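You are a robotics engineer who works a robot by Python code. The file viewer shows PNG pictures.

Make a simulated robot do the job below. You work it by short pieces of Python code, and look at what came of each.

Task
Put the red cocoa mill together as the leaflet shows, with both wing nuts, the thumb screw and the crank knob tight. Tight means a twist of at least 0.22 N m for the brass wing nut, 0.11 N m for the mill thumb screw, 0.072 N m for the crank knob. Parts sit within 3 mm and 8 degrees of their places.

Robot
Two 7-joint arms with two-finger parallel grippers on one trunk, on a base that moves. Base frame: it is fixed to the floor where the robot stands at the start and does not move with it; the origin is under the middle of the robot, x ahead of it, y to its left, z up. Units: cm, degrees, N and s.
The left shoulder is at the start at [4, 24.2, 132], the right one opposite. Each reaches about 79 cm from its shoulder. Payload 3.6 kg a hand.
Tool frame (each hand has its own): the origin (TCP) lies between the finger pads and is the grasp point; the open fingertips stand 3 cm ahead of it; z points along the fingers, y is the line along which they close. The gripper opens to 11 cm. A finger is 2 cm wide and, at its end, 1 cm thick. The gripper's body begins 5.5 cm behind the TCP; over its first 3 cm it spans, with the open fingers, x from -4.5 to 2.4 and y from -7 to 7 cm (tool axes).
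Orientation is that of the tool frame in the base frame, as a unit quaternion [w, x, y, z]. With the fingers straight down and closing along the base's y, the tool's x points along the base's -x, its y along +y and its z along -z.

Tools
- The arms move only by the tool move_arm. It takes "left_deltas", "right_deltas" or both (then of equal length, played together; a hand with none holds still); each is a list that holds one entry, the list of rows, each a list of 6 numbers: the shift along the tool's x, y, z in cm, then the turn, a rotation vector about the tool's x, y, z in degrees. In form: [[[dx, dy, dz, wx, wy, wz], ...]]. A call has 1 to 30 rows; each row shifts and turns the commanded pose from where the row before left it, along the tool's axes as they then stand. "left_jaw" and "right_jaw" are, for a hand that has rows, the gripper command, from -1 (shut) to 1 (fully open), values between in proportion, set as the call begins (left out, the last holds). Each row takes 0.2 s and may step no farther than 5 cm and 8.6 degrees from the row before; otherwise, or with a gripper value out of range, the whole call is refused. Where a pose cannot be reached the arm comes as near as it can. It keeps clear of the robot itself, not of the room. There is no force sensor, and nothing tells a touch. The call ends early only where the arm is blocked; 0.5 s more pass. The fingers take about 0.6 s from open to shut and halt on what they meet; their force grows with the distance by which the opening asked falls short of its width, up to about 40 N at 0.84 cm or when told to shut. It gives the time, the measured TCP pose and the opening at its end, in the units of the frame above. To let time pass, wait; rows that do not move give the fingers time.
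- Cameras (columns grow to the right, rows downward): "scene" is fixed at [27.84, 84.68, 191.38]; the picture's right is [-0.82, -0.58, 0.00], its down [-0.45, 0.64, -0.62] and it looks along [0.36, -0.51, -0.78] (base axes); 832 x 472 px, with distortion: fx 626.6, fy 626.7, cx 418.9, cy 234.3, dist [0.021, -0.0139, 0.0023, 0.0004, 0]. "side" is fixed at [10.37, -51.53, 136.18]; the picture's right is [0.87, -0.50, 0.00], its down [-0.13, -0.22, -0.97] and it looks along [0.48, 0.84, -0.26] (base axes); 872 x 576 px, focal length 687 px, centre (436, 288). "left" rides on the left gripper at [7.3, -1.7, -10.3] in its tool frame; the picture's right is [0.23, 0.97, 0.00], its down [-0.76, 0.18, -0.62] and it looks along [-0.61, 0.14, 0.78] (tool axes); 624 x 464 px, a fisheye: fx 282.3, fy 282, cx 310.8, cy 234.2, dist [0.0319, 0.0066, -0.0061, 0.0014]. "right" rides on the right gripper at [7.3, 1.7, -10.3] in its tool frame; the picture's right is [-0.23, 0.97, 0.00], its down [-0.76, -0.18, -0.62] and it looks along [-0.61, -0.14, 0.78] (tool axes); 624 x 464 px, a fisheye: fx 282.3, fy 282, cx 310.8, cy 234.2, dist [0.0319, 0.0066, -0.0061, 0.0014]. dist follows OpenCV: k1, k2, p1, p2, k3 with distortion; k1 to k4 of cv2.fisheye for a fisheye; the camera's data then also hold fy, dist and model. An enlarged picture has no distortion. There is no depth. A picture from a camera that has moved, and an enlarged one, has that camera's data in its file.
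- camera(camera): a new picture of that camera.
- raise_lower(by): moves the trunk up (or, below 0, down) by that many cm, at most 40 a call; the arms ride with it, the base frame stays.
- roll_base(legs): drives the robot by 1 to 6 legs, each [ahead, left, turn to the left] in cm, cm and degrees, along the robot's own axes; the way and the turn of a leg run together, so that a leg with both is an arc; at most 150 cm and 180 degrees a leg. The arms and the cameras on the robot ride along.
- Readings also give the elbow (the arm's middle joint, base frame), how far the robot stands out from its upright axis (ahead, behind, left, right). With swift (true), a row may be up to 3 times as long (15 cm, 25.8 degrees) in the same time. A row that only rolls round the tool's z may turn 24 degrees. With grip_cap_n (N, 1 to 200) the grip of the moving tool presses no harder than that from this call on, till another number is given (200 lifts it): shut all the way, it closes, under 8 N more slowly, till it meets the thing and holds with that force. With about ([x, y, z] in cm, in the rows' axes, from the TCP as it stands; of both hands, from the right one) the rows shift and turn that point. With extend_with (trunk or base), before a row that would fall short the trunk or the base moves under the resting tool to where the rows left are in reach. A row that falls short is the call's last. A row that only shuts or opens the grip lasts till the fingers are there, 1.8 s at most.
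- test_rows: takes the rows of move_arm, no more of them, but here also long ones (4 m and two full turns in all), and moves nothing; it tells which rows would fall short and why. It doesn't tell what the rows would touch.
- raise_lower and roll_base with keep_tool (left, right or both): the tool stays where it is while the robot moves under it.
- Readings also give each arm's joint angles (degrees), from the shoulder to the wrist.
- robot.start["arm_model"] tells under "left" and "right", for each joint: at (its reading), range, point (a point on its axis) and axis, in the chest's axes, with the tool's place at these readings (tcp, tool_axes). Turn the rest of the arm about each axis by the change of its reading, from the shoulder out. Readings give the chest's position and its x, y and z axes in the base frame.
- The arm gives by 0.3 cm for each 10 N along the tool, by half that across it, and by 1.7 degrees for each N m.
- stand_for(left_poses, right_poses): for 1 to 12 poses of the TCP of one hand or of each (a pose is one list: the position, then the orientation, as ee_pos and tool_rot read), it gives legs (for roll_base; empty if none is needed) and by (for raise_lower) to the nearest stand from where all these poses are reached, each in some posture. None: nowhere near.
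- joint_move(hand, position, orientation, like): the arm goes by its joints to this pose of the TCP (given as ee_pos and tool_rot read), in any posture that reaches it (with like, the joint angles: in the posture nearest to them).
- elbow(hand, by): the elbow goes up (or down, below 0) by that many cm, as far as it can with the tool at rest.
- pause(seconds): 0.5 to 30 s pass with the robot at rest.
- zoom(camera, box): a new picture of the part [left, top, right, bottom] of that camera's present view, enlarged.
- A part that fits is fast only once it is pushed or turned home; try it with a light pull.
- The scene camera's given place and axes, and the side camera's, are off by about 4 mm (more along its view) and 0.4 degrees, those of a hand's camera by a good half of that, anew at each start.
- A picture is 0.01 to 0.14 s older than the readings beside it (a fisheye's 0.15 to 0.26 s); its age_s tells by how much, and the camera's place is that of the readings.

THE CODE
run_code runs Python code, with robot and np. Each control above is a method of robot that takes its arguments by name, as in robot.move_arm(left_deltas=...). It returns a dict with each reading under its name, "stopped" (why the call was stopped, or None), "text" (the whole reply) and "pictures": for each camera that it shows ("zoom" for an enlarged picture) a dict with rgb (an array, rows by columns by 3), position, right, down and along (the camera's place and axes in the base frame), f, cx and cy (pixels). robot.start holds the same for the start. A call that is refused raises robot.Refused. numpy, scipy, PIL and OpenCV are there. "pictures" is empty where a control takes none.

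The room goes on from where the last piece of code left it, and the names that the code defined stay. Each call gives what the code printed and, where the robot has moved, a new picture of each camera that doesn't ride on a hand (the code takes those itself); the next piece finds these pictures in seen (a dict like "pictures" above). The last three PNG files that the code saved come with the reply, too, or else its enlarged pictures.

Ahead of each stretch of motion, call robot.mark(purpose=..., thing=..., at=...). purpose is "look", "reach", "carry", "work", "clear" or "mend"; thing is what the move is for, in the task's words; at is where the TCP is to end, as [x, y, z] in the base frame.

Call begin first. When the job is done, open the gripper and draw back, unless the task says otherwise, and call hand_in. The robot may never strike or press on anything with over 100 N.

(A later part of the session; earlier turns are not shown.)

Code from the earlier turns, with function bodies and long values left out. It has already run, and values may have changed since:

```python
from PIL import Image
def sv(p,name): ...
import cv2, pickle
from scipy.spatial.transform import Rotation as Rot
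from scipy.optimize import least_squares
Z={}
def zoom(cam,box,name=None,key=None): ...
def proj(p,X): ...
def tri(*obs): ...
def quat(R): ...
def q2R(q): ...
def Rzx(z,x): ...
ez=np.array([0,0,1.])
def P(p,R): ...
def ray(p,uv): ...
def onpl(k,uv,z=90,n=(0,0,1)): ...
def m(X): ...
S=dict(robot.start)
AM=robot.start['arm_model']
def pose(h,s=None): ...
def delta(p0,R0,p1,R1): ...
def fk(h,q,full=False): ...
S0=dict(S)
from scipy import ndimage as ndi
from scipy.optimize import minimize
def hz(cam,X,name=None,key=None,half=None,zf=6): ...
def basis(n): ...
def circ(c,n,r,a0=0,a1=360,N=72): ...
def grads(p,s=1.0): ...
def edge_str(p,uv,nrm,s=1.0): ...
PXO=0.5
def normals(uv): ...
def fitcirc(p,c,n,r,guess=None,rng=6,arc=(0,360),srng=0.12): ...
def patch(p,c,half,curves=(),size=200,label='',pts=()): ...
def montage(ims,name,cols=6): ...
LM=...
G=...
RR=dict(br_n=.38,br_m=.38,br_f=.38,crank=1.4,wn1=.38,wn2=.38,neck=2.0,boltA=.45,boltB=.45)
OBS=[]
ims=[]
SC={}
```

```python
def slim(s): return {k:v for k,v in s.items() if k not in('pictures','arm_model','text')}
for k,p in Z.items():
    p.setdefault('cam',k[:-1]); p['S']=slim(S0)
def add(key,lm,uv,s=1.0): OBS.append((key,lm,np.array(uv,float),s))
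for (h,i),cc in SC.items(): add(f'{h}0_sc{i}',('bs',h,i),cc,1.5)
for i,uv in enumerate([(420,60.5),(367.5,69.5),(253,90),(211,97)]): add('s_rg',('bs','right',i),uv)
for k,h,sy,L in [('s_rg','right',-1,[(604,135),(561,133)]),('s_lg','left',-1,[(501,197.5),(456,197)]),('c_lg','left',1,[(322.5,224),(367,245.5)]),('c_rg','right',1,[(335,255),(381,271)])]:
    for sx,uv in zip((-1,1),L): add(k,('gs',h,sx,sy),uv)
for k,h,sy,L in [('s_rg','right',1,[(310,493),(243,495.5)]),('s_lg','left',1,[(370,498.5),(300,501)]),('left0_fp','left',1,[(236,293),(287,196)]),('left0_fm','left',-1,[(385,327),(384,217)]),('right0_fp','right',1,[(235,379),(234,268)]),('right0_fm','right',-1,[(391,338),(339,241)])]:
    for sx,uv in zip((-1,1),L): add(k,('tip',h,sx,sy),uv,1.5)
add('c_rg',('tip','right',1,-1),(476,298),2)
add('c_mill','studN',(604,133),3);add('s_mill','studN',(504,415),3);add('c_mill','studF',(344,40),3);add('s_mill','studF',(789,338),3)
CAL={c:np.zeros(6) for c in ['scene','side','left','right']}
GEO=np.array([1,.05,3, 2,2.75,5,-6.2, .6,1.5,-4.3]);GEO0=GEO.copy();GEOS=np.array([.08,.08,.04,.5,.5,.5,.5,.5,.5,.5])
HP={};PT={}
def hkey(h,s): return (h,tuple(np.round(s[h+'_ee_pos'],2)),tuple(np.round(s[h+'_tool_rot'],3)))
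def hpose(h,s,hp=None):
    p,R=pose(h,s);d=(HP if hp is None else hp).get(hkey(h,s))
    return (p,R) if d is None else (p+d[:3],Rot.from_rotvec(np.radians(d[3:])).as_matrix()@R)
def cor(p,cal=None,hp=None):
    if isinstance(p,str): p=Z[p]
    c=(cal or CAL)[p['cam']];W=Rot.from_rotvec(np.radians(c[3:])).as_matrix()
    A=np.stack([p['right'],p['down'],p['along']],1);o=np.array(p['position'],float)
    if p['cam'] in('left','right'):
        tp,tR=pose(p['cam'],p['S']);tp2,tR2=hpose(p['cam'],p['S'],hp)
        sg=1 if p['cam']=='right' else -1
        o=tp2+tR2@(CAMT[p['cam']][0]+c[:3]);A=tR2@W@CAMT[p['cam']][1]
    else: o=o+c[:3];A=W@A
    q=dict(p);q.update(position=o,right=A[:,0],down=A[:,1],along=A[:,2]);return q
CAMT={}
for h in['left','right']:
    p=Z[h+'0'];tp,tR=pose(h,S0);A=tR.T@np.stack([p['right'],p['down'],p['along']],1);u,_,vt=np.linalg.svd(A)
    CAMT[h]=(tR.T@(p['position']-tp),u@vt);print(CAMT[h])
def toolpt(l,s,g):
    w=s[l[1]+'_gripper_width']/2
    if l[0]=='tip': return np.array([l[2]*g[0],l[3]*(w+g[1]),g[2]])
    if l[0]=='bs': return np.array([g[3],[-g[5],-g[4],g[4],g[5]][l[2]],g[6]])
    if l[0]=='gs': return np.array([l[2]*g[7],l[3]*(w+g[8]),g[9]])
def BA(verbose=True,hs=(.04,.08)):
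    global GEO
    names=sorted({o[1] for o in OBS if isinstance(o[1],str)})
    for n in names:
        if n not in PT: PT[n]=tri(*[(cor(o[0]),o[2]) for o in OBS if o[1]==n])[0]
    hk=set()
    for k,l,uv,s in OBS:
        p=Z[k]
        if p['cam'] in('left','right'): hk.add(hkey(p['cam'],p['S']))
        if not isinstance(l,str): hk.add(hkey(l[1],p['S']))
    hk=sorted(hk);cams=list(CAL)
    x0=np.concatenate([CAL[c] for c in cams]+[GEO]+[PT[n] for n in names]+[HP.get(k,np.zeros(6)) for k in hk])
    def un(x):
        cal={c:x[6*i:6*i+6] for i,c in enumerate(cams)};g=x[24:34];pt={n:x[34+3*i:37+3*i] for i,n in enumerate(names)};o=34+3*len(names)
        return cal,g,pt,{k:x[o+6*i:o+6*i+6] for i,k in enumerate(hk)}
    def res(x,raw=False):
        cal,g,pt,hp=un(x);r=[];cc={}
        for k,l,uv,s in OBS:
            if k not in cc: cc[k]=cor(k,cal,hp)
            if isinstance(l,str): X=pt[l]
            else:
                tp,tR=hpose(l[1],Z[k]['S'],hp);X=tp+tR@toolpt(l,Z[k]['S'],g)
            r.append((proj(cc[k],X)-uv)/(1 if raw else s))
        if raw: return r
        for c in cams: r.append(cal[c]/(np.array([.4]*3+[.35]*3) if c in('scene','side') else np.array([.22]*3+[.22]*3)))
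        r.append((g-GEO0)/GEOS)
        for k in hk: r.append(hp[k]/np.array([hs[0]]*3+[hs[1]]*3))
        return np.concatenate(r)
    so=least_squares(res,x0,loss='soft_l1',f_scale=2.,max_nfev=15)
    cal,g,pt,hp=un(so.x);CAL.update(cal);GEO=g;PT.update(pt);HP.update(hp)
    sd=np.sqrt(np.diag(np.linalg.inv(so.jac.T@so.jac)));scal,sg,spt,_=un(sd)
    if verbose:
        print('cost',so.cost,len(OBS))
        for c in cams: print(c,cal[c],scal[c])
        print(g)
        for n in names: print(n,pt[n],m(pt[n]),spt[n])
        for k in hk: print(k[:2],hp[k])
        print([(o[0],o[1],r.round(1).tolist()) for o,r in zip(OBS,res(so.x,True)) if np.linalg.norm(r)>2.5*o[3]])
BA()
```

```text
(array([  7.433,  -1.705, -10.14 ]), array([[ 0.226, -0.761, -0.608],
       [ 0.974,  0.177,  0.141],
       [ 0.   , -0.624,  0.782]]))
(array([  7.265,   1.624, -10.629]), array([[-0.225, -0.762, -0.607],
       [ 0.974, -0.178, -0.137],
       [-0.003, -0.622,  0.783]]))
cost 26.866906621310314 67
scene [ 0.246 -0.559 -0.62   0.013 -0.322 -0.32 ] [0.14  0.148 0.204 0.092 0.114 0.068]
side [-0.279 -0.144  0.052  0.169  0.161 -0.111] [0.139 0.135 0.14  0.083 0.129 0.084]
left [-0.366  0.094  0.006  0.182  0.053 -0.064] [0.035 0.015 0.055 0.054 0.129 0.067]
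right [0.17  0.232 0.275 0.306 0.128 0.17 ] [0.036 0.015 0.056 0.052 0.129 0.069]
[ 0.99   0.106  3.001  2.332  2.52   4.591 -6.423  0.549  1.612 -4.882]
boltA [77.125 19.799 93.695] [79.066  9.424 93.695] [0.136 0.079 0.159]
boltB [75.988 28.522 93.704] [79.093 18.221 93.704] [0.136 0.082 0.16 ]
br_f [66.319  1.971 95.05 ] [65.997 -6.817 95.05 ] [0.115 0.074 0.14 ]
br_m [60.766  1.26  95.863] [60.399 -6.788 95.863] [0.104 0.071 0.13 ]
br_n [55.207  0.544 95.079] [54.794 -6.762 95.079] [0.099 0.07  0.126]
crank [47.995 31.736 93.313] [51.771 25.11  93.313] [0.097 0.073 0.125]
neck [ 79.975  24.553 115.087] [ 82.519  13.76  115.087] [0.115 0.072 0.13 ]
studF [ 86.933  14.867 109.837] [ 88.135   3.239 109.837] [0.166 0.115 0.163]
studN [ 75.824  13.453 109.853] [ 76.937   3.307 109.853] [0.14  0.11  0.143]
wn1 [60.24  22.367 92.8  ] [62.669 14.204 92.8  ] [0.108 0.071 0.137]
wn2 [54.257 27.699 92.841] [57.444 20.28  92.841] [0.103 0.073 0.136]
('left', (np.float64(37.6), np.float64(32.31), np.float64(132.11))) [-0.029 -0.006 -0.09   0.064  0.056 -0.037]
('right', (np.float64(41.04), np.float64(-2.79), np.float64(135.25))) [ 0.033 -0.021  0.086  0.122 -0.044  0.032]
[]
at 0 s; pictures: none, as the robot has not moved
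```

```python
th=np.radians(7.35);ex=np.array([np.cos(th),np.sin(th),0]);ey=np.array([-np.sin(th),np.cos(th),0]);RM=np.stack([ex,ey,ez],1)
def W(v): return RM@np.array(v,float)
def rv(v): return Rot.from_rotvec(np.radians(np.array(v,float))).as_matrix()
# primitives in local coords: ('cyl',p0,p1,r[,flags]) ('circ',c,n,r) ('box',c,half,R[,flags]) ('seg',a,b); flags: '0','1','s' edges drawn; '' only occludes
def curves(prims,o):
    out=[]
    for P_ in prims:
        t=P_[0]
        if t=='cyl':
            a,b,r=np.array(P_[1],float),np.array(P_[2],float),P_[3];fl=P_[4] if len(P_)>4 else '01s';n=(b-a)/np.linalg.norm(b-a)
            if '0' in fl: out.append(circ(a,n,r,N=48))
            if '1' in fl: out.append(circ(b,n,r,N=48))
            if 's' in fl:
                v=o-a;v=v-n*(v@n);d=np.linalg.norm(v);u=v/d;w=np.cross(n,u);c=min(r/d,.999);s=np.sqrt(1-c*c)
                for sg in(1,-1): out.append(a+r*(c*u+sg*s*w)+np.outer(np.linspace(.06,.94,14),b-a))
        elif t=='circ': out.append(circ(P_[1],P_[2],P_[3],*(P_[4] if len(P_)>4 else (0,360)),N=48))
        elif t=='seg': out.append(np.array(P_[1],float)+np.outer(np.linspace(.1,.9,10),np.array(P_[2],float)-np.array(P_[1],float)))
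        elif t=='poly': out.append(np.array(P_[1],float))
        elif t=='box':
            if len(P_)>4 and P_[4]=='': continue
            c,h,R=np.array(P_[1],float),np.array(P_[2],float),P_[3]
            for i in range(3):
                j,k=(i+1)%3,(i+2)%3
                for sj in(1,-1):
                    for sk in(1,-1): out.append(c+sj*h[j]*R[:,j]+sk*h[k]*R[:,k]+np.outer(np.linspace(-.85,.85,10),h[i]*R[:,i]))
    return out
def hidden(prims,o,X,eps=.03):
    D=X-o;hid=np.zeros(len(X),bool)
    for P_ in prims:
        if P_[0]=='cyl':
            a,b,r=np.array(P_[1],float),np.array(P_[2],float),P_[3]-eps;L=np.linalg.norm(b-a);n=(b-a)/L
            oz=(o-a)@n;dz=D@n;dz=np.where(abs(dz)<1e-9,1e-9,dz);t0=(eps-oz)/dz;t1=(L-eps-oz)/dz;lo=np.minimum(t0,t1);hi=np.maximum(t0,t1)
            op=o-a-oz*n;Dp=D-np.outer(dz,n);A=(Dp*Dp).sum(1);B=Dp@op;Cc=op@op-r*r;di=B*B-A*Cc;sq=np.sqrt(np.maximum(di,0))
            lo=np.maximum(lo,(-B-sq)/A);hi=np.minimum(hi,(-B+sq)/A);hid|=(di>0)&(np.maximum(lo,0)<np.minimum(hi,1))
        elif P_[0]=='box':
            c,h,R=np.array(P_[1],float),np.array(P_[2],float)-eps,P_[3];ol=(o-c)@R;Dl=D@R;Dl=np.where(abs(Dl)<1e-9,1e-9,Dl)
            t0=(-h-ol)/Dl;t1=(h-ol)/Dl;hid|=np.maximum(np.minimum(t0,t1).max(1),0)<np.minimum(np.maximum(t0,t1).min(1),1)
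    return hid
def xf(prims,p,R,occ=False):
    out=[]
    for P_ in prims:
        t=P_[0];T=lambda v:p+R@np.array(v,float)
        if t=='cyl': out.append(('cyl',T(P_[1]),T(P_[2]),P_[3],'' if occ else (P_[4] if len(P_)>4 else '01s')))
        elif t=='box': out.append(('box',T(P_[1]),P_[2],R@P_[3])+(('',) if occ else tuple(P_[4:])))
        elif occ: pass
        elif t=='circ': out.append(('poly',p+circ(P_[1],P_[2],P_[3],*(P_[4] if len(P_)>4 else (0,360)),N=48)@R.T))
        elif t=='seg': out.append(('seg',T(P_[1]),T(P_[2])))
        elif t=='poly': out.append(('poly',p+np.array(P_[1])@R.T))
    return out
I3=np.eye(3)
def handocc(h,s):
    p,R=hpose(h,s);w=s[h+'_gripper_width']/2
    pr=[('box',(0,sg*(w+.55),1.5),(1.05,.6,1.55),I3) for sg in(1,-1)]+[('box',(0,sg*(w+.75),-2.7),(1.25,.8,2.8),I3) for sg in(1,-1)]+[('box',(0,0,-9.5),(2.45,6.6,4.05),I3),('cyl',(0,0,-13),(0,0,-24),4.5)]
    return xf(pr,p,R,True)
def vis(prims,p):
    cs=curves(prims,p['position']);X=np.vstack(cs);uvs=[proj(p,c) for c in cs];uv=np.vstack(uvs);nr=np.vstack([normals(u) for u in uvs])
    occ=list(prims)
    for h in('left','right'): occ+=handocc(h,p['S'])
    H,Wd=p['rgb'].shape[:2]
    ok=~hidden(occ,p['position'],X)&(uv[:,0]>4)&(uv[:,0]<Wd-5)&(uv[:,1]>4)&(uv[:,1]<H-5)&((X-p['position'])@p['along']>0)
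    return uv,nr,ok
def fit(model,par,free,views,rngs=(8,5,3,2),thr=3.,prior=None,quiet=False,sig=None):
    par=dict(par);ps=[cor(v) for v in views];p00=dict(par);prior=prior or {}
    for v,p in zip(views,ps):
        grads(Z[v]);p[('g',1.0)]=Z[v][('g',1.0)]
    for rg in rngs:
        T=[]
        for p in ps:
            uv,nr,ok=vis(model(par,p),p);off=np.arange(-rg,rg+.01,.25)
            E=edge_str(p,uv[ok][:,None]+off[None,:,None]*nr[ok][:,None],np.repeat(nr[ok][:,None],len(off),1))
            j=(E*np.exp(-(off/rg)**2*.7)).argmax(1) if ok.any() else np.zeros(0,int)
            for _ in range(4):
                ii=np.arange(len(j));jl=np.maximum(j-1,0);jr=np.minimum(j+1,len(off)-1);j=np.where(E[ii,jl]>E[ii,j],jl,np.where(E[ii,jr]>E[ii,j],jr,j))
            e=E[np.arange(len(j)),j];g=(e>thr)&(j>0)&(j<len(off)-1);idx=np.where(ok)[0][g]
            T.append((idx,uv[idx]+off[j[g]][:,None]*nr[idx],nr[idx],np.sqrt(np.minimum(e[g]/8,1))*(sig or {}).get(p['cam'],1)))
        def res(x):
            q=dict(par);q.update(zip(free,x));r=[]
            for p,(idx,tg,nr,w) in zip(ps,T):
                uv=proj(p,np.vstack(curves(model(q,p),p['position'])))[idx].reshape(-1,2);r.append(((uv-tg)*nr).sum(1)*w)
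            r.append(np.array([(q[k]-p00[k])/s for k,s in prior.items() if k in free]))
            return np.concatenate(r)
        so=least_squares(res,[par[k] for k in free],loss='cauchy',f_scale=max(.7,rg/3),max_nfev=8,x_scale='jac');par.update(zip(free,[float(a) for a in so.x]))
    if not quiet:
        sd=np.sqrt(np.diag(np.linalg.pinv(so.jac.T@so.jac)))
        print(' '.join(f'{k}={par[k]:.3f}({s:.3f})' for k,s in zip(free,sd)),'| n',[len(t[0]) for t in T],'med %.2f'%np.median(abs(so.fun)))
    return par
def show(model,par,views,name,cols=2,size=(624,440),crop=True,gam=.75,draw=True):
    ims=[]
    for v in views:
        p=cor(v);uv,nr,ok=vis(model(par,p),p);H,Wd=p['rgb'].shape[:2]
        if crop and ok.sum()>3:
            lo=uv[ok].min(0)-25;hi=uv[ok].max(0)+25
        else: lo=np.zeros(2);hi=np.array([Wd,H])
        s=min(size[0]/(hi-lo)[0],size[1]/(hi-lo)[1],3);c=(lo+hi)/2
        M=np.array([[s,0,size[0]/2-s*c[0]],[0,s,size[1]/2-s*c[1]]]);im=cv2.warpAffine(p['rgb'],M,size,flags=cv2.INTER_CUBIC);im=(255*(im/255.)**gam).astype(np.uint8).copy()
        if draw:
            for q in uv[ok]@M[:,:2].T+M[:,2]: cv2.circle(im,(int(q[0]*16),int(q[1]*16)),14,(0,255,0),-1,cv2.LINE_AA,4)
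        cv2.putText(im,v,(2,12),cv2.FONT_HERSHEY_SIMPLEX,.45,(255,255,0),1);ims.append(im)
    montage(ims,name,min(cols,len(ims)))
def fr(q): return W([q['x'],q['y'],q['z']]),RM@rv([q.get('rx',0),q.get('ry',0),q.get('rz',0)])
def millp(q):
    pr=[('cyl',(0,0,0),(0,q['ft'],0),q['fr'],'0s'),('circ',(0,0,0),(0,1,0),q['br']),('cyl',(0,.5,0),(0,q['bl'],0),q['bo'],'1s'),('cyl',(0,q['bl'],0),(0,q['el'],0),q['er'],'1s'),('circ',(0,q['el'],0),(0,1,0),q['hr']),
     ('cyl',(0,q['ny'],1),(0,q['ny'],q['nz']),q['no'],'1s'),('circ',(0,q['ny'],q['nz']),(0,0,1),q['ni']),('cyl',(0,q['ny'],-2),(0,q['ny'],-16),1.9,''),('cyl',(0,.5,0),(0,1.6,0),3.8,''),('box',(0,.45,0),(6.4,.4,.9),I3,'')]
    for sg in(1,-1): pr.append(('cyl',(sg*q['sx'],0,0),(sg*q['sx'],-q['sl'],0),q['sr'],'s'));pr.append(('circ',(sg*q['sx'],-q['sl']-.08,0),(0,1,0),q['sr']-.08))
    return pr
def millm(q,p=None): return xf(millp(q),*fr(q))
print(m(onpl(cor('s_mill'),(484,329),109.85)),m(onpl(cor('c_mill'),(232,392),109.85)),m(PT['neck']),m(PT['studF']),m(PT['studN']))
MILL=dict(x=82.55,y=9.0,z=109.85,rx=0,ry=0,rz=0,ft=.8,fr=4.5,br=2.05,bl=9,bo=2.7,el=10.5,er=1.5,hr=.7,ny=5.1,nz=5.2,no=2.55,ni=2.05,sx=5.6,sl=5.3,sr=.4)
show(millm,MILL,['s_mill','c_mill'],'a.png')
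```

```text
[ 82.815   8.93  109.85 ] [ 82.511  21.081 109.85 ] [ 82.458  14.12  115.087] [ 88.12    3.623 109.837] [ 76.922   3.643 109.853]
at 0 s; pictures: a.png
```

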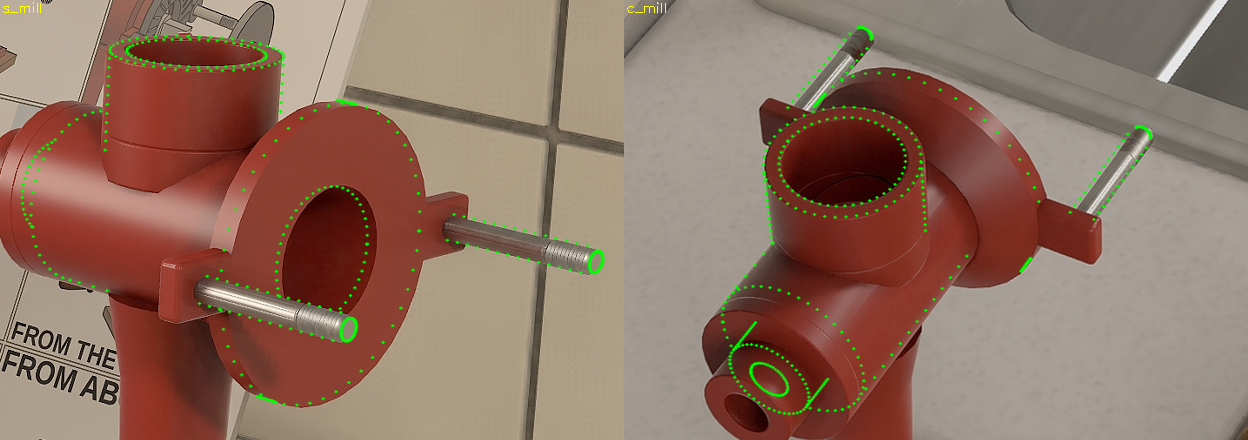

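```python
MILL.update(y=8.65,sl=4.95,ny=5.47,bl=10.4,el=12.4,ft=.6,bo=2.8)
hz('scene',W([82.5,13,110]),key='c_mill2',zf=6)
MILL=fit(millm,MILL,['x','y','z','fr','br','bl','bo','el','er','hr','ny','nz','no','ni','sx','sl','sr','rz'],['s_mill','c_mill'],rngs=(10,7,4,2.5,2))
MILL=fit(millm,MILL,['x','y','z','fr','br','bl','bo','el','er','hr','ny','nz','no','ni','sx','sl','sr','rz','rx','ry'],['s_mill','c_mill'],rngs=(2.5,2))
show(millm,MILL,['s_mill','c_mill'],'a.png')
```

```text
x=82.439(0.005) y=8.637(0.006) z=109.869(0.003) fr=4.480(0.004) br=2.138(0.007) bl=10.672(0.014) bo=2.791(0.007) el=12.488(0.009) er=1.592(0.006) hr=0.829(0.008) ny=5.484(0.009) nz=5.220(0.005) no=2.584(0.006) ni=2.034(0.006) sx=5.589(0.006) sl=5.015(0.008) sr=0.377(0.003) rz=-0.017(0.030) | n [413, 412] med 0.28
x=82.439(0.005) y=8.637(0.006) z=109.868(0.003) fr=4.480(0.004) br=2.140(0.007) bl=10.671(0.014) bo=2.792(0.007) el=12.492(0.009) er=1.590(0.007) hr=0.827(0.008) ny=5.486(0.009) nz=5.215(0.005) no=2.583(0.006) ni=2.038(0.007) sx=5.599(0.006) sl=5.015(0.007) sr=0.376(0.003) rz=0.013(0.036) rx=0.030(0.031) ry=0.151(0.037) | n [414, 408] med 0.26
at 0 s; pictures: a.png
```

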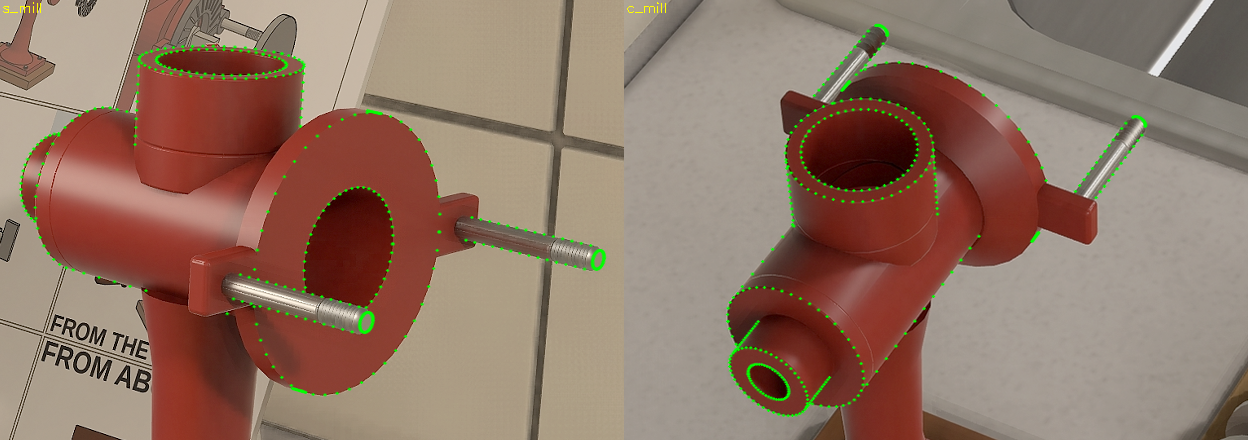

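```python
def T2(*obs):
    X,e=tri(*[(cor(k),uv) for k,uv in obs]);return m(X),e
print('thread tip',T2(('c_aug',(90,412)),('s_bur',(559,170))))
print('sq top corners',T2(('c_aug',(326,55)),('s_aug',(642,443))),T2(('c_aug',(295,48)),('s_aug',(680,428))))
print('sq root',T2(('c_aug',(303,92)),('s_aug',(542,397))))
print('pin',m(onpl(cor('s_aug'),(678,470),93.2)))
for uv in [(100,385),(118,360),(140,310),(160,290)]: print(m(onpl(cor('c_aug'),uv,93.2)))
print('ring lugs',T2(('c_ring',(436,256)),('s_bur',(199,291))),T2(('c_ring',(112,127)),('s_bur',(502,184))))
print('disc sq',T2(('c_aug',(516,284)),('s_bur',(593,360))))
zoom('scene',[405,178,505,258],'a.png','c_aug2');zoom('side',[530,385,675,480],'b.png','s_aug2')
```

```text
thread tip (array([70.673, 12.551, 93.991]), [0.03, 0.03])
sq top corners (array([70.293, -5.315, 94.378]), [0.01, 0.01]) (array([71.479, -5.258, 94.255]), [0.02, 0.02])
sq root (array([70.185, -3.162, 94.503]), [0.07, 0.07])
pin [71.832 -5.061 93.2  ]
[71.177 10.806 93.2  ]
[71.116  9.576 93.2  ]
[71.414  7.295 93.2  ]
[71.196  6.194 93.2  ]
ring lugs (array([54.503, 10.345, 95.681]), [0.19, 0.19]) (array([65.778, 10.3  , 95.615]), [0.18, 0.18])
disc sq (array([60.433,  1.677, 95.179]), [0.39, 0.39])
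at 0 s; pictures: a.png, b.png
```

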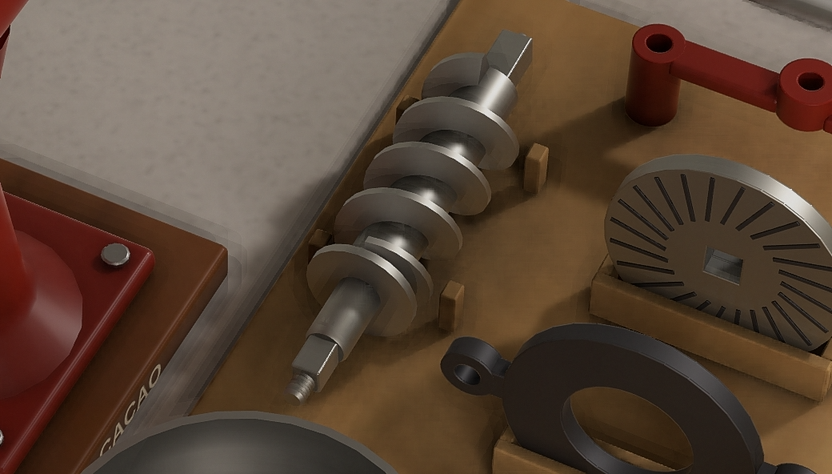

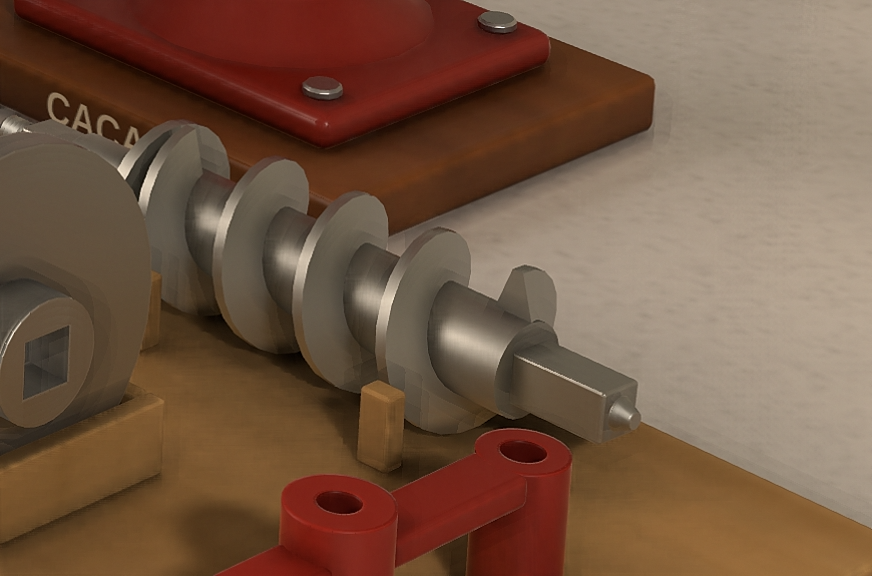

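```python
def augp(q):
    return [('box',(0,q['sl']/2,0),(q['sw']/2,q['sl']/2,q['sw']/2),I3),('cyl',(0,q['sl'],0),(0,q['sl']+1.6,0),q['cr'],'0s'),('cyl',(0,q['sl']+1.9,0),(0,q['cy']-.3,0),1.9,''),
      ('cyl',(0,q['cy']-.25,0),(0,q['cy'],0),q['fr'],'1'),('cyl',(0,q['cy'],0),(0,q['jy'],0),q['jr'],'1s'),('box',(0,(q['jy']+q['qy'])/2,0),(q['qw']/2,(q['qy']-q['jy'])/2,q['qw']/2),I3),('cyl',(0,q['qy'],0),(0,q['ty'],0),q['tr'],'1s'),('circ',(0,-q['pl'],0),(0,1,0),.2)]
def augm(q,p=None):
    pr=xf(augp(q),*fr(q))
    if q.get('rack',1): pr+=xf([('cyl',(0,-.4,0),(0,.4,0),4.0)],W([60.4,2.2,95.7]),RM,True)
    return pr
AUG=dict(x=70.83,y=-5.3,z=93.72,rx=0,ry=3,rz=0,sl=2.2,sw=1.2,cr=1.1,cy=12.1,fr=2.0,jy=15.4,jr=.8,qy=16.9,qw=1.1,ty=18,tr=.4,pl=.6)
def ringp(q):
    t=q['t'];pr=[('cyl',(0,0,0),(0,t,0),q['r']),('circ',(0,0,0),(0,1,0),q['ri']),('circ',(0,t,0),(0,1,0),q['ri'])]
    for s in(1,-1): pr+=[('cyl',(s*5.6,q['l0'],0),(s*5.6,t,0),q['lr']),('circ',(s*5.6,q['l0'],0),(0,1,0),q['lh']),('circ',(s*5.6,t,0),(0,1,0),q['lh'])]
    return pr
def rack(y): return xf([('box',(0,0,0),(3.4,1.05,.85),I3)],W([60.3,y,92.5]),RM,True)
def ringm(q,p=None): return xf(ringp(q),*fr(q))+(rack(10.3) if q.get('rack',1) else [])
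RING=dict(x=60.15,y=9.95,z=95.68,rx=0,ry=0,rz=0,t=.8,r=4.0,ri=2.0,lr=.9,lh=.45,l0=0)
def discp(q):
    t=q['t'];h=q['sw']/2;pr=[('cyl',(0,0,0),(0,t,0),q['r']),('cyl',(0,-q['hl'],0),(0,0,0),q['hr'],'0s')]
    for y in(-q['hl'],t):
        c=[(h,y,h),(h,y,-h),(-h,y,-h),(-h,y,h)];pr+=[('seg',c[i],c[(i+1)%4]) for i in range(4)]
    return pr
def discm(q,p=None): return xf(discp(q),*fr(q))+(rack(2.2) if q.get('rack',1) else [])
print(m(onpl(cor('s_bur'),(593,360),95.68)),m(onpl(cor('c_aug'),(516,284),95.68)))
DISC=dict(x=60.15,y=1.9,z=95.68,rx=0,ry=0,rz=0,t=.7,r=4.0,hl=1.1,hr=1.3,sw=1.25)
for k in ['c_aug2','s_aug2']: Z[k]['S']=slim(S)
AUG=fit(augm,AUG,['x','y','z','ry','rz','sl','cy','jy','qy','ty','pl'],['c_aug2','s_aug2'],rngs=(10,6,4,3))
AUG=fit(augm,AUG,['x','y','z','rx','ry','rz','sl','cy','jy','qy','ty','pl','sw','cr','fr','jr','qw','tr'],['c_aug2','s_aug2'],rngs=(3,2,2))
show(augm,AUG,['c_aug2','s_aug2'],'a.png')
RING=fit(ringm,RING,['x','y','z','rx','ry','rz','t','r','ri','lr','lh'],['c_ring','s_bur'],rngs=(10,6,4,3,2))
show(ringm,RING,['c_ring','s_bur'],'b.png')
show(discm,DISC,['c_aug','s_bur'],'c.png')
```

```text
[60.307  1.116 95.68 ] [59.979  2.411 95.68 ]
x=70.867(0.006) y=-5.270(0.007) z=93.764(0.004) ry=1.778(0.476) rz=-0.015(0.028) sl=2.352(0.010) cy=12.154(0.020) jy=15.558(0.013) qy=17.002(0.018) ty=17.977(0.016) pl=0.441(0.008) | n [278, 231] med 0.55
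x=70.855(0.006) y=-5.272(0.009) z=93.773(0.005) rx=0.046(0.037) ry=3.364(0.479) rz=0.074(0.033) sl=2.349(0.011) cy=12.149(0.023) jy=15.564(0.016) qy=16.991(0.015) ty=18.009(0.019) pl=0.446(0.010) sw=1.161(0.007) cr=1.097(0.004) fr=1.981(0.022) jr=0.796(0.007) qw=0.996(0.010) tr=0.390(0.009) | n [267, 220] med 0.29
x=60.134(0.008) y=10.107(0.010) z=95.826(0.006) rx=-0.645(0.291) ry=0.035(0.037) rz=-0.158(0.054) t=0.778(0.014) r=4.198(0.010) ri=2.221(0.016) lr=0.980(0.003) lh=0.452(0.005) | n [120, 308] med 0.43
at 0 s; pictures: a.png, b.png, c.png
```

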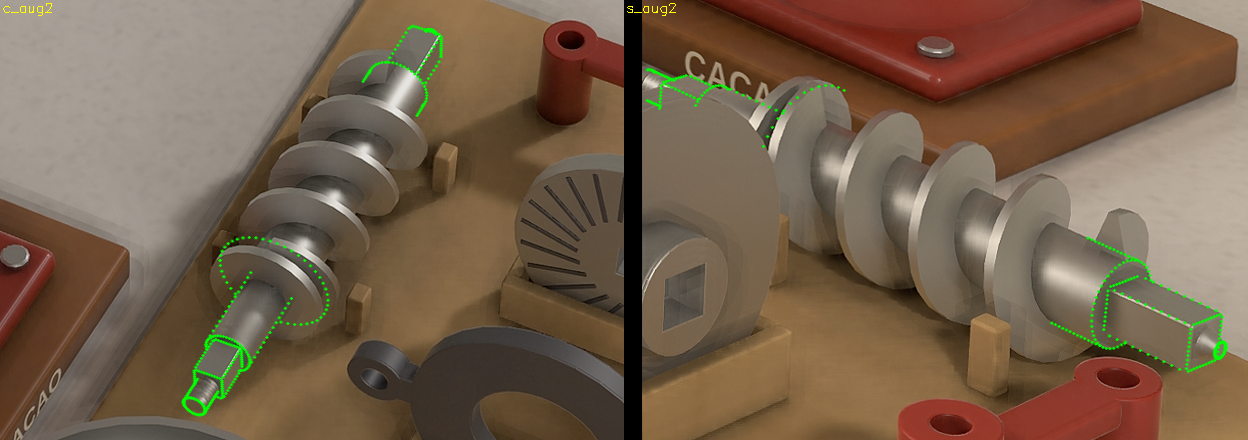

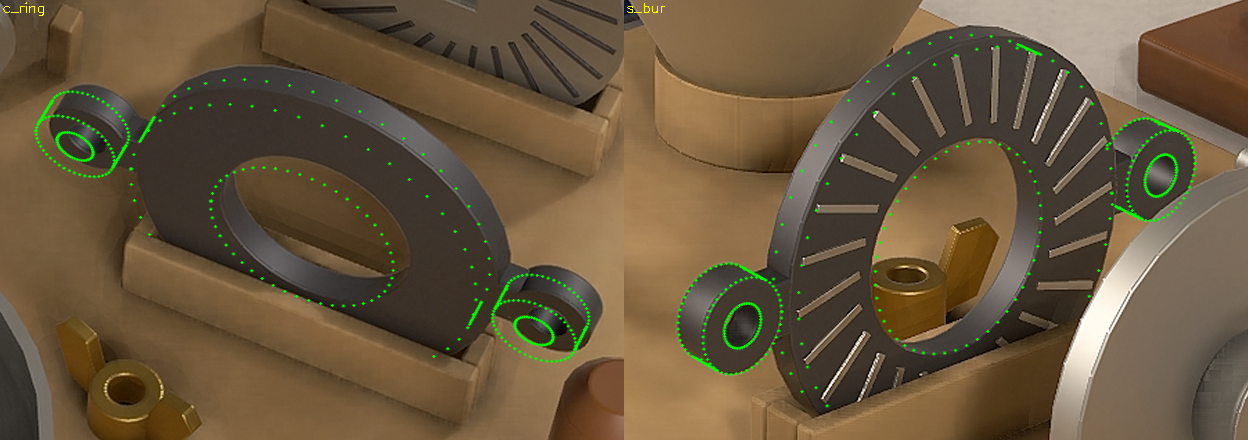

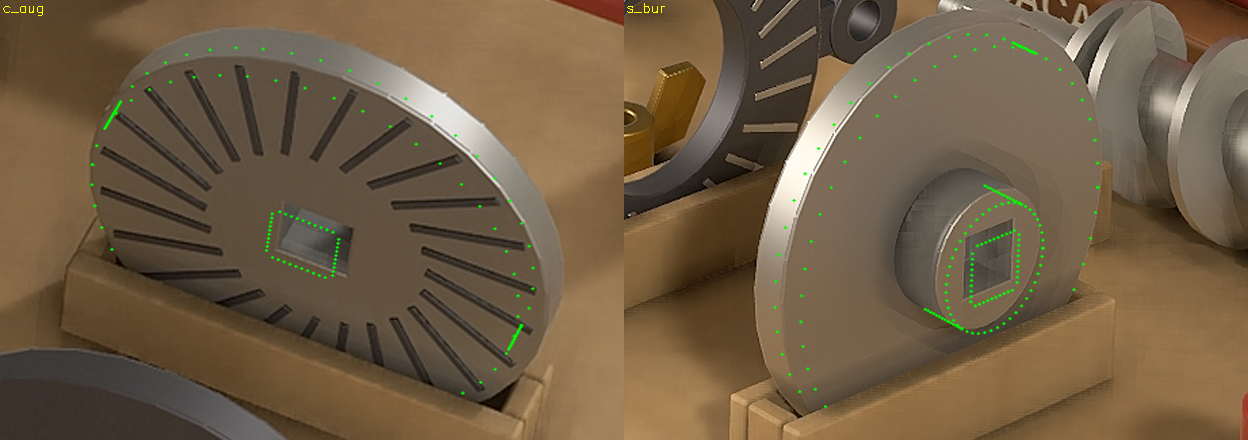

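```python
def rack(y): return xf([('box',(0,0,0),(3.7,.95,.8),I3)],W([60.0,y,92.55]),RM,True)
def cen(k1,uv1,k2,uv2,t):
    o1,d1=ray(cor(k1),uv1);o2,d2=ray(cor(k2),uv2);A=np.stack([d1,-d2],1);s=np.linalg.lstsq(A,o2+t*ey-o1,rcond=None)[0];return m(o2+d2*s[1])
a=cen('c_ring',(436,256),'s_bur',(199,291),.7);b=cen('c_ring',(112,127),'s_bur',(502,184),.7);print(a,b)
c=cen('c_aug',(516,284),'s_bur',(593,360),1.8);print(c)
RING.update(x=59.95,y=9.9,z=95.95,rx=0,ry=0,rz=0,t=.7,r=4.2,ri=2.15)
RING=fit(ringm,RING,['x','y','z','t'],['c_ring','s_bur'],rngs=(8,6,4))
RING=fit(ringm,RING,['x','y','z','rx','ry','rz','t','r','ri','lr','lh'],['c_ring','s_bur'],rngs=(4,3,2))
show(ringm,RING,['c_ring','s_bur'],'a.png')
DISC.update(x=59.95,y=1.8,z=95.95,r=4.2,sw=1.3,hl=1.15)
DISC=fit(discm,DISC,['x','y','z','t','hl'],['c_aug','s_bur'],rngs=(8,6,4))
DISC=fit(discm,DISC,['x','y','z','rx','ry','rz','t','r','hl','hr','sw'],['c_aug','s_bur'],rngs=(4,3,2))
show(discm,DISC,['c_aug','s_bur'],'b.png')
AUG.update(cy=12.7);AUG=fit(augm,AUG,['cy','fr'],['c_aug2'],rngs=(6,4,2))
show(augm,AUG,['c_aug2','s_aug2'],'c.png')
```

```text
[54.376  9.926 95.983] [65.592  9.907 95.912]
[59.955  0.784 95.931]
x=59.920(0.003) y=9.855(0.005) z=95.980(0.003) t=0.787(0.007) | n [351, 335] med 0.69
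x=59.922(0.004) y=9.868(0.006) z=95.975(0.004) rx=0.541(0.188) ry=0.169(0.033) rz=0.084(0.039) t=0.789(0.009) r=4.326(0.011) ri=2.285(0.007) lr=0.971(0.003) lh=0.454(0.004) | n [346, 324] med 0.35
x=59.909(0.007) y=1.846(0.011) z=96.043(0.006) t=0.804(0.014) hl=1.129(0.017) | n [126, 165] med 1.31
x=59.934(0.005) y=1.865(0.011) z=95.963(0.006) rx=0.137(0.176) ry=0.854(0.962) rz=-0.029(0.135) t=0.752(0.014) r=4.283(0.006) hl=1.085(0.013) hr=1.399(0.005) sw=1.278(0.011) | n [125, 180] med 0.29
cy=12.650(0.020) fr=2.114(0.019) | n [286] med 0.25
at 0 s; pictures: a.png, b.png, c.png
```

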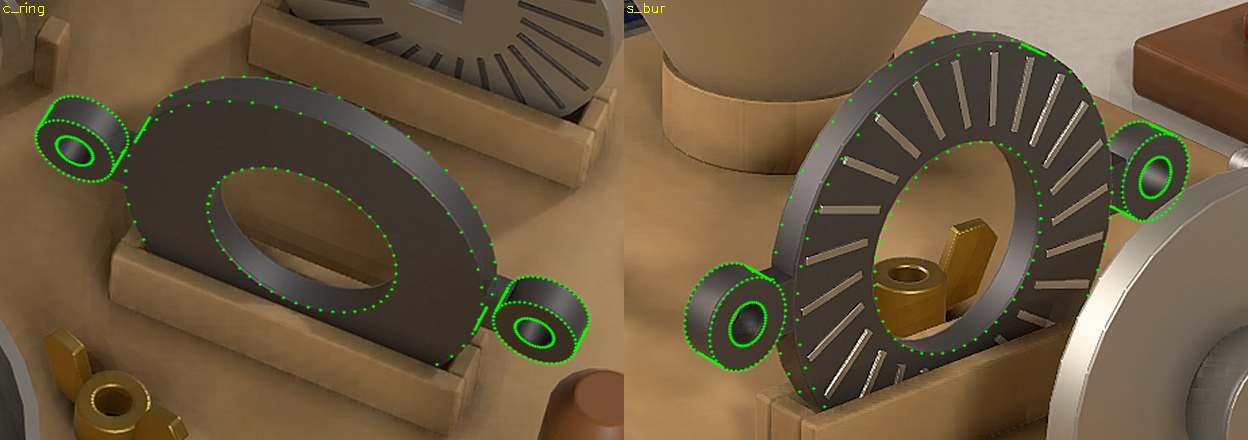

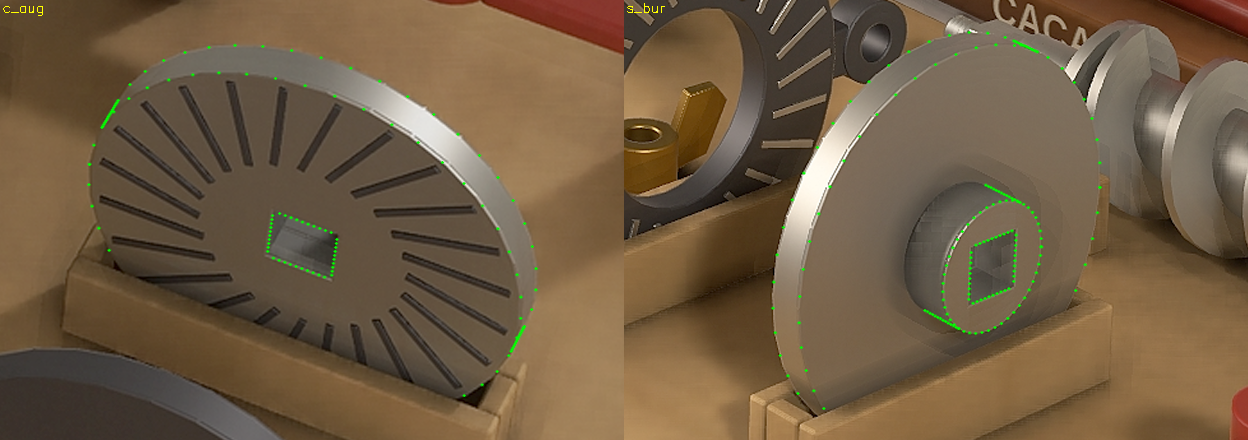

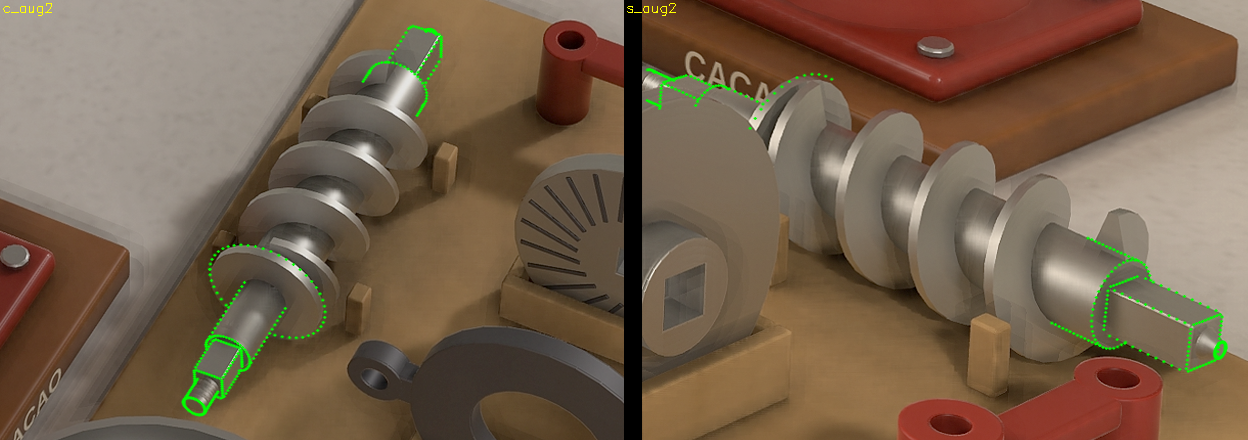

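```python
LIM={h:np.array(AM[h]['range'],float) for h in('left','right')}
def ik(h,p,R,q0,C,c,elb=None,it=60,mid=0.0,we=.02):
    """p,R world; C,c chest axes(cols)/position; elb: wanted elbow point (soft)"""
    pc=C.T@(p-c);Rc=C.T@R;q=np.array(q0,float);lo,hi=LIM[h].T;ec=None if elb is None else C.T@(elb-c)
    for i in range(it):
        t,T,pts,ax=fk(h,q,True);e=np.concatenate([(pc-t)/20,Rot.from_matrix(Rc@T.T).as_rotvec()])
        J=np.vstack([np.cross(ax,t-pts).T/20,ax.T])
        Jp=J.T@np.linalg.inv(J@J.T+(1e-4+.02*min(1,e@e))*np.eye(6));dq=Jp@e;N=np.eye(7)-np.linalg.pinv(J)@J
        g=np.zeros(7)
        if i<it-6:
            if ec is not None:
                Je=np.zeros((3,7));Je[:,:3]=np.cross(ax[:3],pts[3]-pts[:3]).T;g+=Je.T@(ec-pts[3])/900
            u=(q-(lo+hi)/2)/((hi-lo)/2);g-=mid*u**7
        dq+=N@g;mx=abs(dq).max()
        if mx>.4: dq*=.4/mx
        q=np.clip(q+np.degrees(dq),lo,hi)
        if mx<2e-4: break
    t,T,pts,ax=fk(h,q,True)
    return q,np.linalg.norm(pc-t)+20*np.linalg.norm(Rot.from_matrix(Rc@T.T).as_rotvec()),pts@C.T+c
def chest(bx,by,phi,dz):
    Rb=RM@rv([0,0,phi]);C=Rb@rv([0,3.1-.45*dz,0]);return C,W([bx,by,0])+Rb@np.array([2.0-.33*dz,0,132+dz])
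def Tt(a,lean=0): # fingers toward +ey by a deg from straight down, closing along ex
    return RM@rv([0,-lean,0])@Rzx([0,np.sin(np.radians(a)),-np.cos(np.radians(a))],[0,np.cos(np.radians(a)),np.sin(np.radians(a))])
def Td(yaw=0,lean=0): # straight down, tool x toward the robot; lean: fingers toward +ex
    return RM@rv([0,-lean,0])@rv([0,0,yaw])@Rzx([0,0,-1],[-1,0,0])
RP=dict(augp=([70.86,-5.7,95.2],Tt(40)),aug0=([82.44,-11,111.3],Tt(40)),aug1=([82.44,5.2,111.3],Tt(40)),ringp=([58,10.3,100],Td(0,25)),ring1=([80.3,7,114.5],Td(0,25)),discp=([59.93,-.8,97.6],Tt(40)),
 brp=([60.4,-6.5,97.5],Td()),br1=([82.44,1,109.87],RM@rv([90,0,0])@RM.T@Td()),n1=([62.6,14.5,95.3],Td()),n2=([57.4,20.5,95.3],Td()),nN=([76.84,0,109.87],Tt(90)),nF=([88.04,0,109.87],Tt(90)),nF2=([88.04,-4,109.87],Tt(90)),ts=([50.5,-6.3,98],Td()))
def evalstand(bx,by,phi,dz,h='right',PS=RP,q0=None):
    C,c=chest(bx,by,phi,dz);q=np.array(q0 or S[h+'_joint angles']);print('stand',bx,by,phi,dz)
    sg=-1 if h=='right' else 1
    for k,(p,R) in PS.items():
        best=None
        for q7 in(-120,0,120):
            qq=q.copy();qq[6]=q7
            qq,e,pts=ik(h,W(p),R,qq,C,c,elb=c+C@np.array([20,sg*60,0]),mid=.3)
            if best is None or e<best[1]-.05: best=(qq,e,pts)
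        qq,e,pts=best;print(f'{k:6s}',qq.round(0),'err %.1f'%e,'sh',m(pts[1]).round(0),'el',m(pts[3]).round(0),'wr',m(pts[5]).round(0))
evalstand(21,-2,12,-15)
evalstand(20,-5,20,-15)
```

```text
stand 21 -2 12 -15
augp   [ 89.  57. -90. 115. -97.  55. -42.] err 0.0 sh [ 35. -24. 117.] el [ 58. -44. 113.] wr [ 71. -18. 110.]
aug0   [100.  50. -73.  84. -92.  93. -71.] err 0.0 sh [ 35. -24. 117.] el [ 61. -41. 118.] wr [ 82. -23. 126.]
aug1   [104.  28. -80.  74. -92.  81. -56.] err 0.0 sh [ 35. -24. 117.] el [ 65. -30. 119.] wr [ 82.  -7. 126.]
ringp  [ 107.    0.  -94.  115. -147.  121.  -96.] err 0.0 sh [ 35. -24. 117.] el [ 64. -15. 121.] wr [ 50.  10. 117.]
ring1  [ 119.   10.  -89.   76. -135.  114. -141.] err 0.0 sh [ 35. -24. 117.] el [ 64. -20. 127.] wr [ 72.   7. 132.]
discp  [  90.   53.  -90.  136. -120.   58.   -8.] err 0.0 sh [ 35. -24. 117.] el [ 60. -42. 113.] wr [ 60. -13. 112.]
brp    [  99.   39.  -89.  129. -126.  110. -113.] err 0.0 sh [ 35. -24. 117.] el [ 64. -35. 116.] wr [ 60.  -6. 116.]
br1    [ 103.   44. -107.   84. -146.  -48.  -11.] err 0.0 sh [ 35. -24. 117.] el [ 63. -38. 117.] wr [ 82. -18. 110.]
n1     [  98.   -0.  -92.   87. -126.  107. -114.] err 0.0 sh [ 35. -24. 117.] el [ 65. -14. 115.] wr [ 63.  15. 114.]
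n2     [  97.  -13.  -92.   80. -126.  107. -110.] err 0.0 sh [ 35. -24. 117.] el [ 62.  -8. 115.] wr [ 57.  20. 114.]
nN     [  87.   53.  -86.  100.  -11.   36. -107.] err 0.0 sh [ 35. -24. 117.] el [ 60. -42. 112.] wr [ 77. -19. 110.]
nF     [  90.   37.  -85.   64.  -19.   60. -112.] err 0.0 sh [ 35. -24. 117.] el [ 64. -35. 112.] wr [ 88. -19. 110.]
nF2    [  90.   42.  -85.   65.  -20.   65. -113.] err 0.0 sh [ 35. -24. 117.] el [ 63. -37. 113.] wr [ 88. -23. 110.]
ts     [  99.   31.  -88.  144. -126.  111.  -90.] err 1.1 sh [ 35. -24. 117.] el [ 65. -31. 116.] wr [ 51.  -6. 117.]
stand 20 -5 20 -15
augp   [ 88.  65. -90. 119. -99.  53. -36.] err 0.0 sh [ 37. -25. 117.] el [ 61. -45. 113.] wr [ 71. -18. 110.]
aug0   [ 96.  59. -67.  89. -95.  93. -66.] err 0.0 sh [ 37. -25. 117.] el [ 63. -42. 117.] wr [ 82. -23. 126.]
aug1   [103.  36. -78.  79. -95.  81. -51.] err 0.0 sh [ 37. -25. 117.] el [ 67. -31. 119.] wr [ 82.  -7. 126.]
ringp  [ 107.    5.  -95.  114. -147.  122.  -94.] err 0.0 sh [ 37. -25. 117.] el [ 66. -14. 121.] wr [ 50.  10. 117.]
ring1  [ 119.   17.  -90.   79. -137.  116. -139.] err 0.0 sh [ 37. -25. 117.] el [ 66. -21. 127.] wr [ 72.   7. 132.]
discp  [  90.   58.  -90.  139. -125.   58.   -1.] err 0.0 sh [ 37. -25. 117.] el [ 63. -42. 113.] wr [ 60. -13. 112.]
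brp    [  99.   44.  -89.  132. -126.  110. -108.] err 0.0 sh [ 37. -25. 117.] el [ 66. -35. 116.] wr [ 60.  -7. 116.]
br1    [ 104.   53. -109.   89. -144.  -43.  -15.] err 0.0 sh [ 37. -25. 117.] el [ 64. -39. 117.] wr [ 82. -18. 110.]
n1     [  98.    6.  -92.   88. -126.  107. -111.] err 0.0 sh [ 37. -25. 117.] el [ 66. -14. 115.] wr [ 63.  14. 114.]
n2     [  97.   -7.  -92.   80. -126.  107. -107.] err 0.0 sh [ 37. -25. 117.] el [ 63.  -8. 115.] wr [ 57.  20. 114.]
nN     [  85.   61.  -83.  105.   -8.   31. -108.] err 0.0 sh [ 37. -25. 117.] el [ 61. -43. 113.] wr [ 77. -19. 110.]
nF     [  89.   48.  -85.   71.  -16.   54. -111.] err 0.0 sh [ 37. -25. 117.] el [ 65. -37. 113.] wr [ 88. -19. 110.]
nF2    [  88.   52.  -84.   72.  -17.   59. -112.] err 0.0 sh [ 37. -25. 117.] el [ 64. -39. 113.] wr [ 88. -23. 110.]
ts     [  99.   35.  -88.  144. -126.  112.  -85.] err 2.0 sh [ 37. -25. 117.] el [ 68. -30. 116.] wr [ 52.  -6. 117.]
at 0 s; pictures: none, as the robot has not moved
```

```python
def upd(r):
    for k,v in r.items():
        if k not in('pictures','text'): S[k]=v
    if r.get('stopped'): print('STOPPED',r['stopped'])
    return r
def leg_to(bx,by,phi):
    x,y,hd=S['robot x, y, heading'];t=np.radians(7.35+phi-hd);d=rv([0,0,-hd])[:2,:2]@(W([bx,by,0])[:2]-[x,y])
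    A=np.eye(2) if abs(t)<1e-4 else np.array([[np.sin(t),-(1-np.cos(t))],[1-np.cos(t),np.sin(t)]])/t
    a=np.linalg.solve(A,d);return [float(a[0]),float(a[1]),float(np.degrees(t))]
L=leg_to(17.5,-2,12);print(L)
robot.mark(purpose='reach',thing='auger',at=[float(a) for a in W([57.6,4.4,115])])
r=upd(robot.roll_base(legs=[L]));print(r['text'])
S1=slim(S)
for c,X,k in [('right',PT['br_m'],'r1_br'),('right',PT['wn1'],'r1_wn'),('right',PT['crank'],'r1_cr'),('left',PT['wn1'],'l1_wn'),('left',PT['crank'],'l1_cr'),('left',PT['br_m'],'l1_br')]:
    hz(c,X,key=k,zf=6)
r=upd(robot.raise_lower(by=-20));print(r['text'])
```

```text
[17.46619703356983, -2.1270309406920904, 19.150000000000002]
clock: 2.5
left_ee_pos: [42.45, 43.69, 132.08]
left_tool_rot: [-0.001, -0.167, 0.986, -0.001]
left_gripper_width: 10.97
left_joint angles: [134.7, 63.2, -104.8, 109.5, 163.9, -132.8, 96.1]
left_elbow: [16.92, 54.0, 142.35]
right_ee_pos: [57.53, 11.61, 135.31]
right_tool_rot: [-0.001, -0.166, 0.986, 0.0]
right_gripper_width: 11.0
right_joint angles: [128.2, 14.1, -95.4, 84.7, -96.8, 119.0, -149.4]
right_elbow: [54.68, -16.86, 149.61]
trunk travel left (down, up): [-43.4, 32.9]
robot x, y, heading: [17.46, 0.89, 19.4]
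stands out: [46.8, 32.4, 57.9, 35.2]
chest position: [19.57, 1.58, 132.1]
chest axes: [[0.9431, 0.3277, -0.0556], [-0.3282, 0.9446, -0.0005], [0.0523, 0.0188, 0.9985]]
clock: 5.5
left_ee_pos: [43.52, 44.05, 111.13]
left_tool_rot: [-0.013, -0.167, 0.986, -0.002]
left_gripper_width: 10.97
left_joint angles: [169.5, 63.4, -132.8, 118.7, 163.7, -119.8, 87.1]
left_elbow: [17.18, 54.54, 125.56]
right_ee_pos: [57.27, 11.66, 115.45]
right_tool_rot: [0.0, -0.166, 0.986, 0.0]
right_gripper_width: 11.0
right_joint angles: [139.5, 17.3, -91.8, 96.9, -92.5, 116.5, -138.4]
right_elbow: [59.72, -16.99, 130.17]
trunk travel left (down, up): [-23.4, 52.9]
robot x, y, heading: [17.42, 0.88, 19.3]
stands out: [46.9, 32.4, 58.7, 36.2]
chest position: [24.64, 3.29, 112.23]
chest axes: [[0.9233, 0.3202, -0.2121], [-0.3277, 0.9448, -0.0002], [0.2003, 0.0697, 0.9773]]
at 5 s; pictures: scene, side, 212_zoom.png, 214_zoom.png, 216_zoom.png
```

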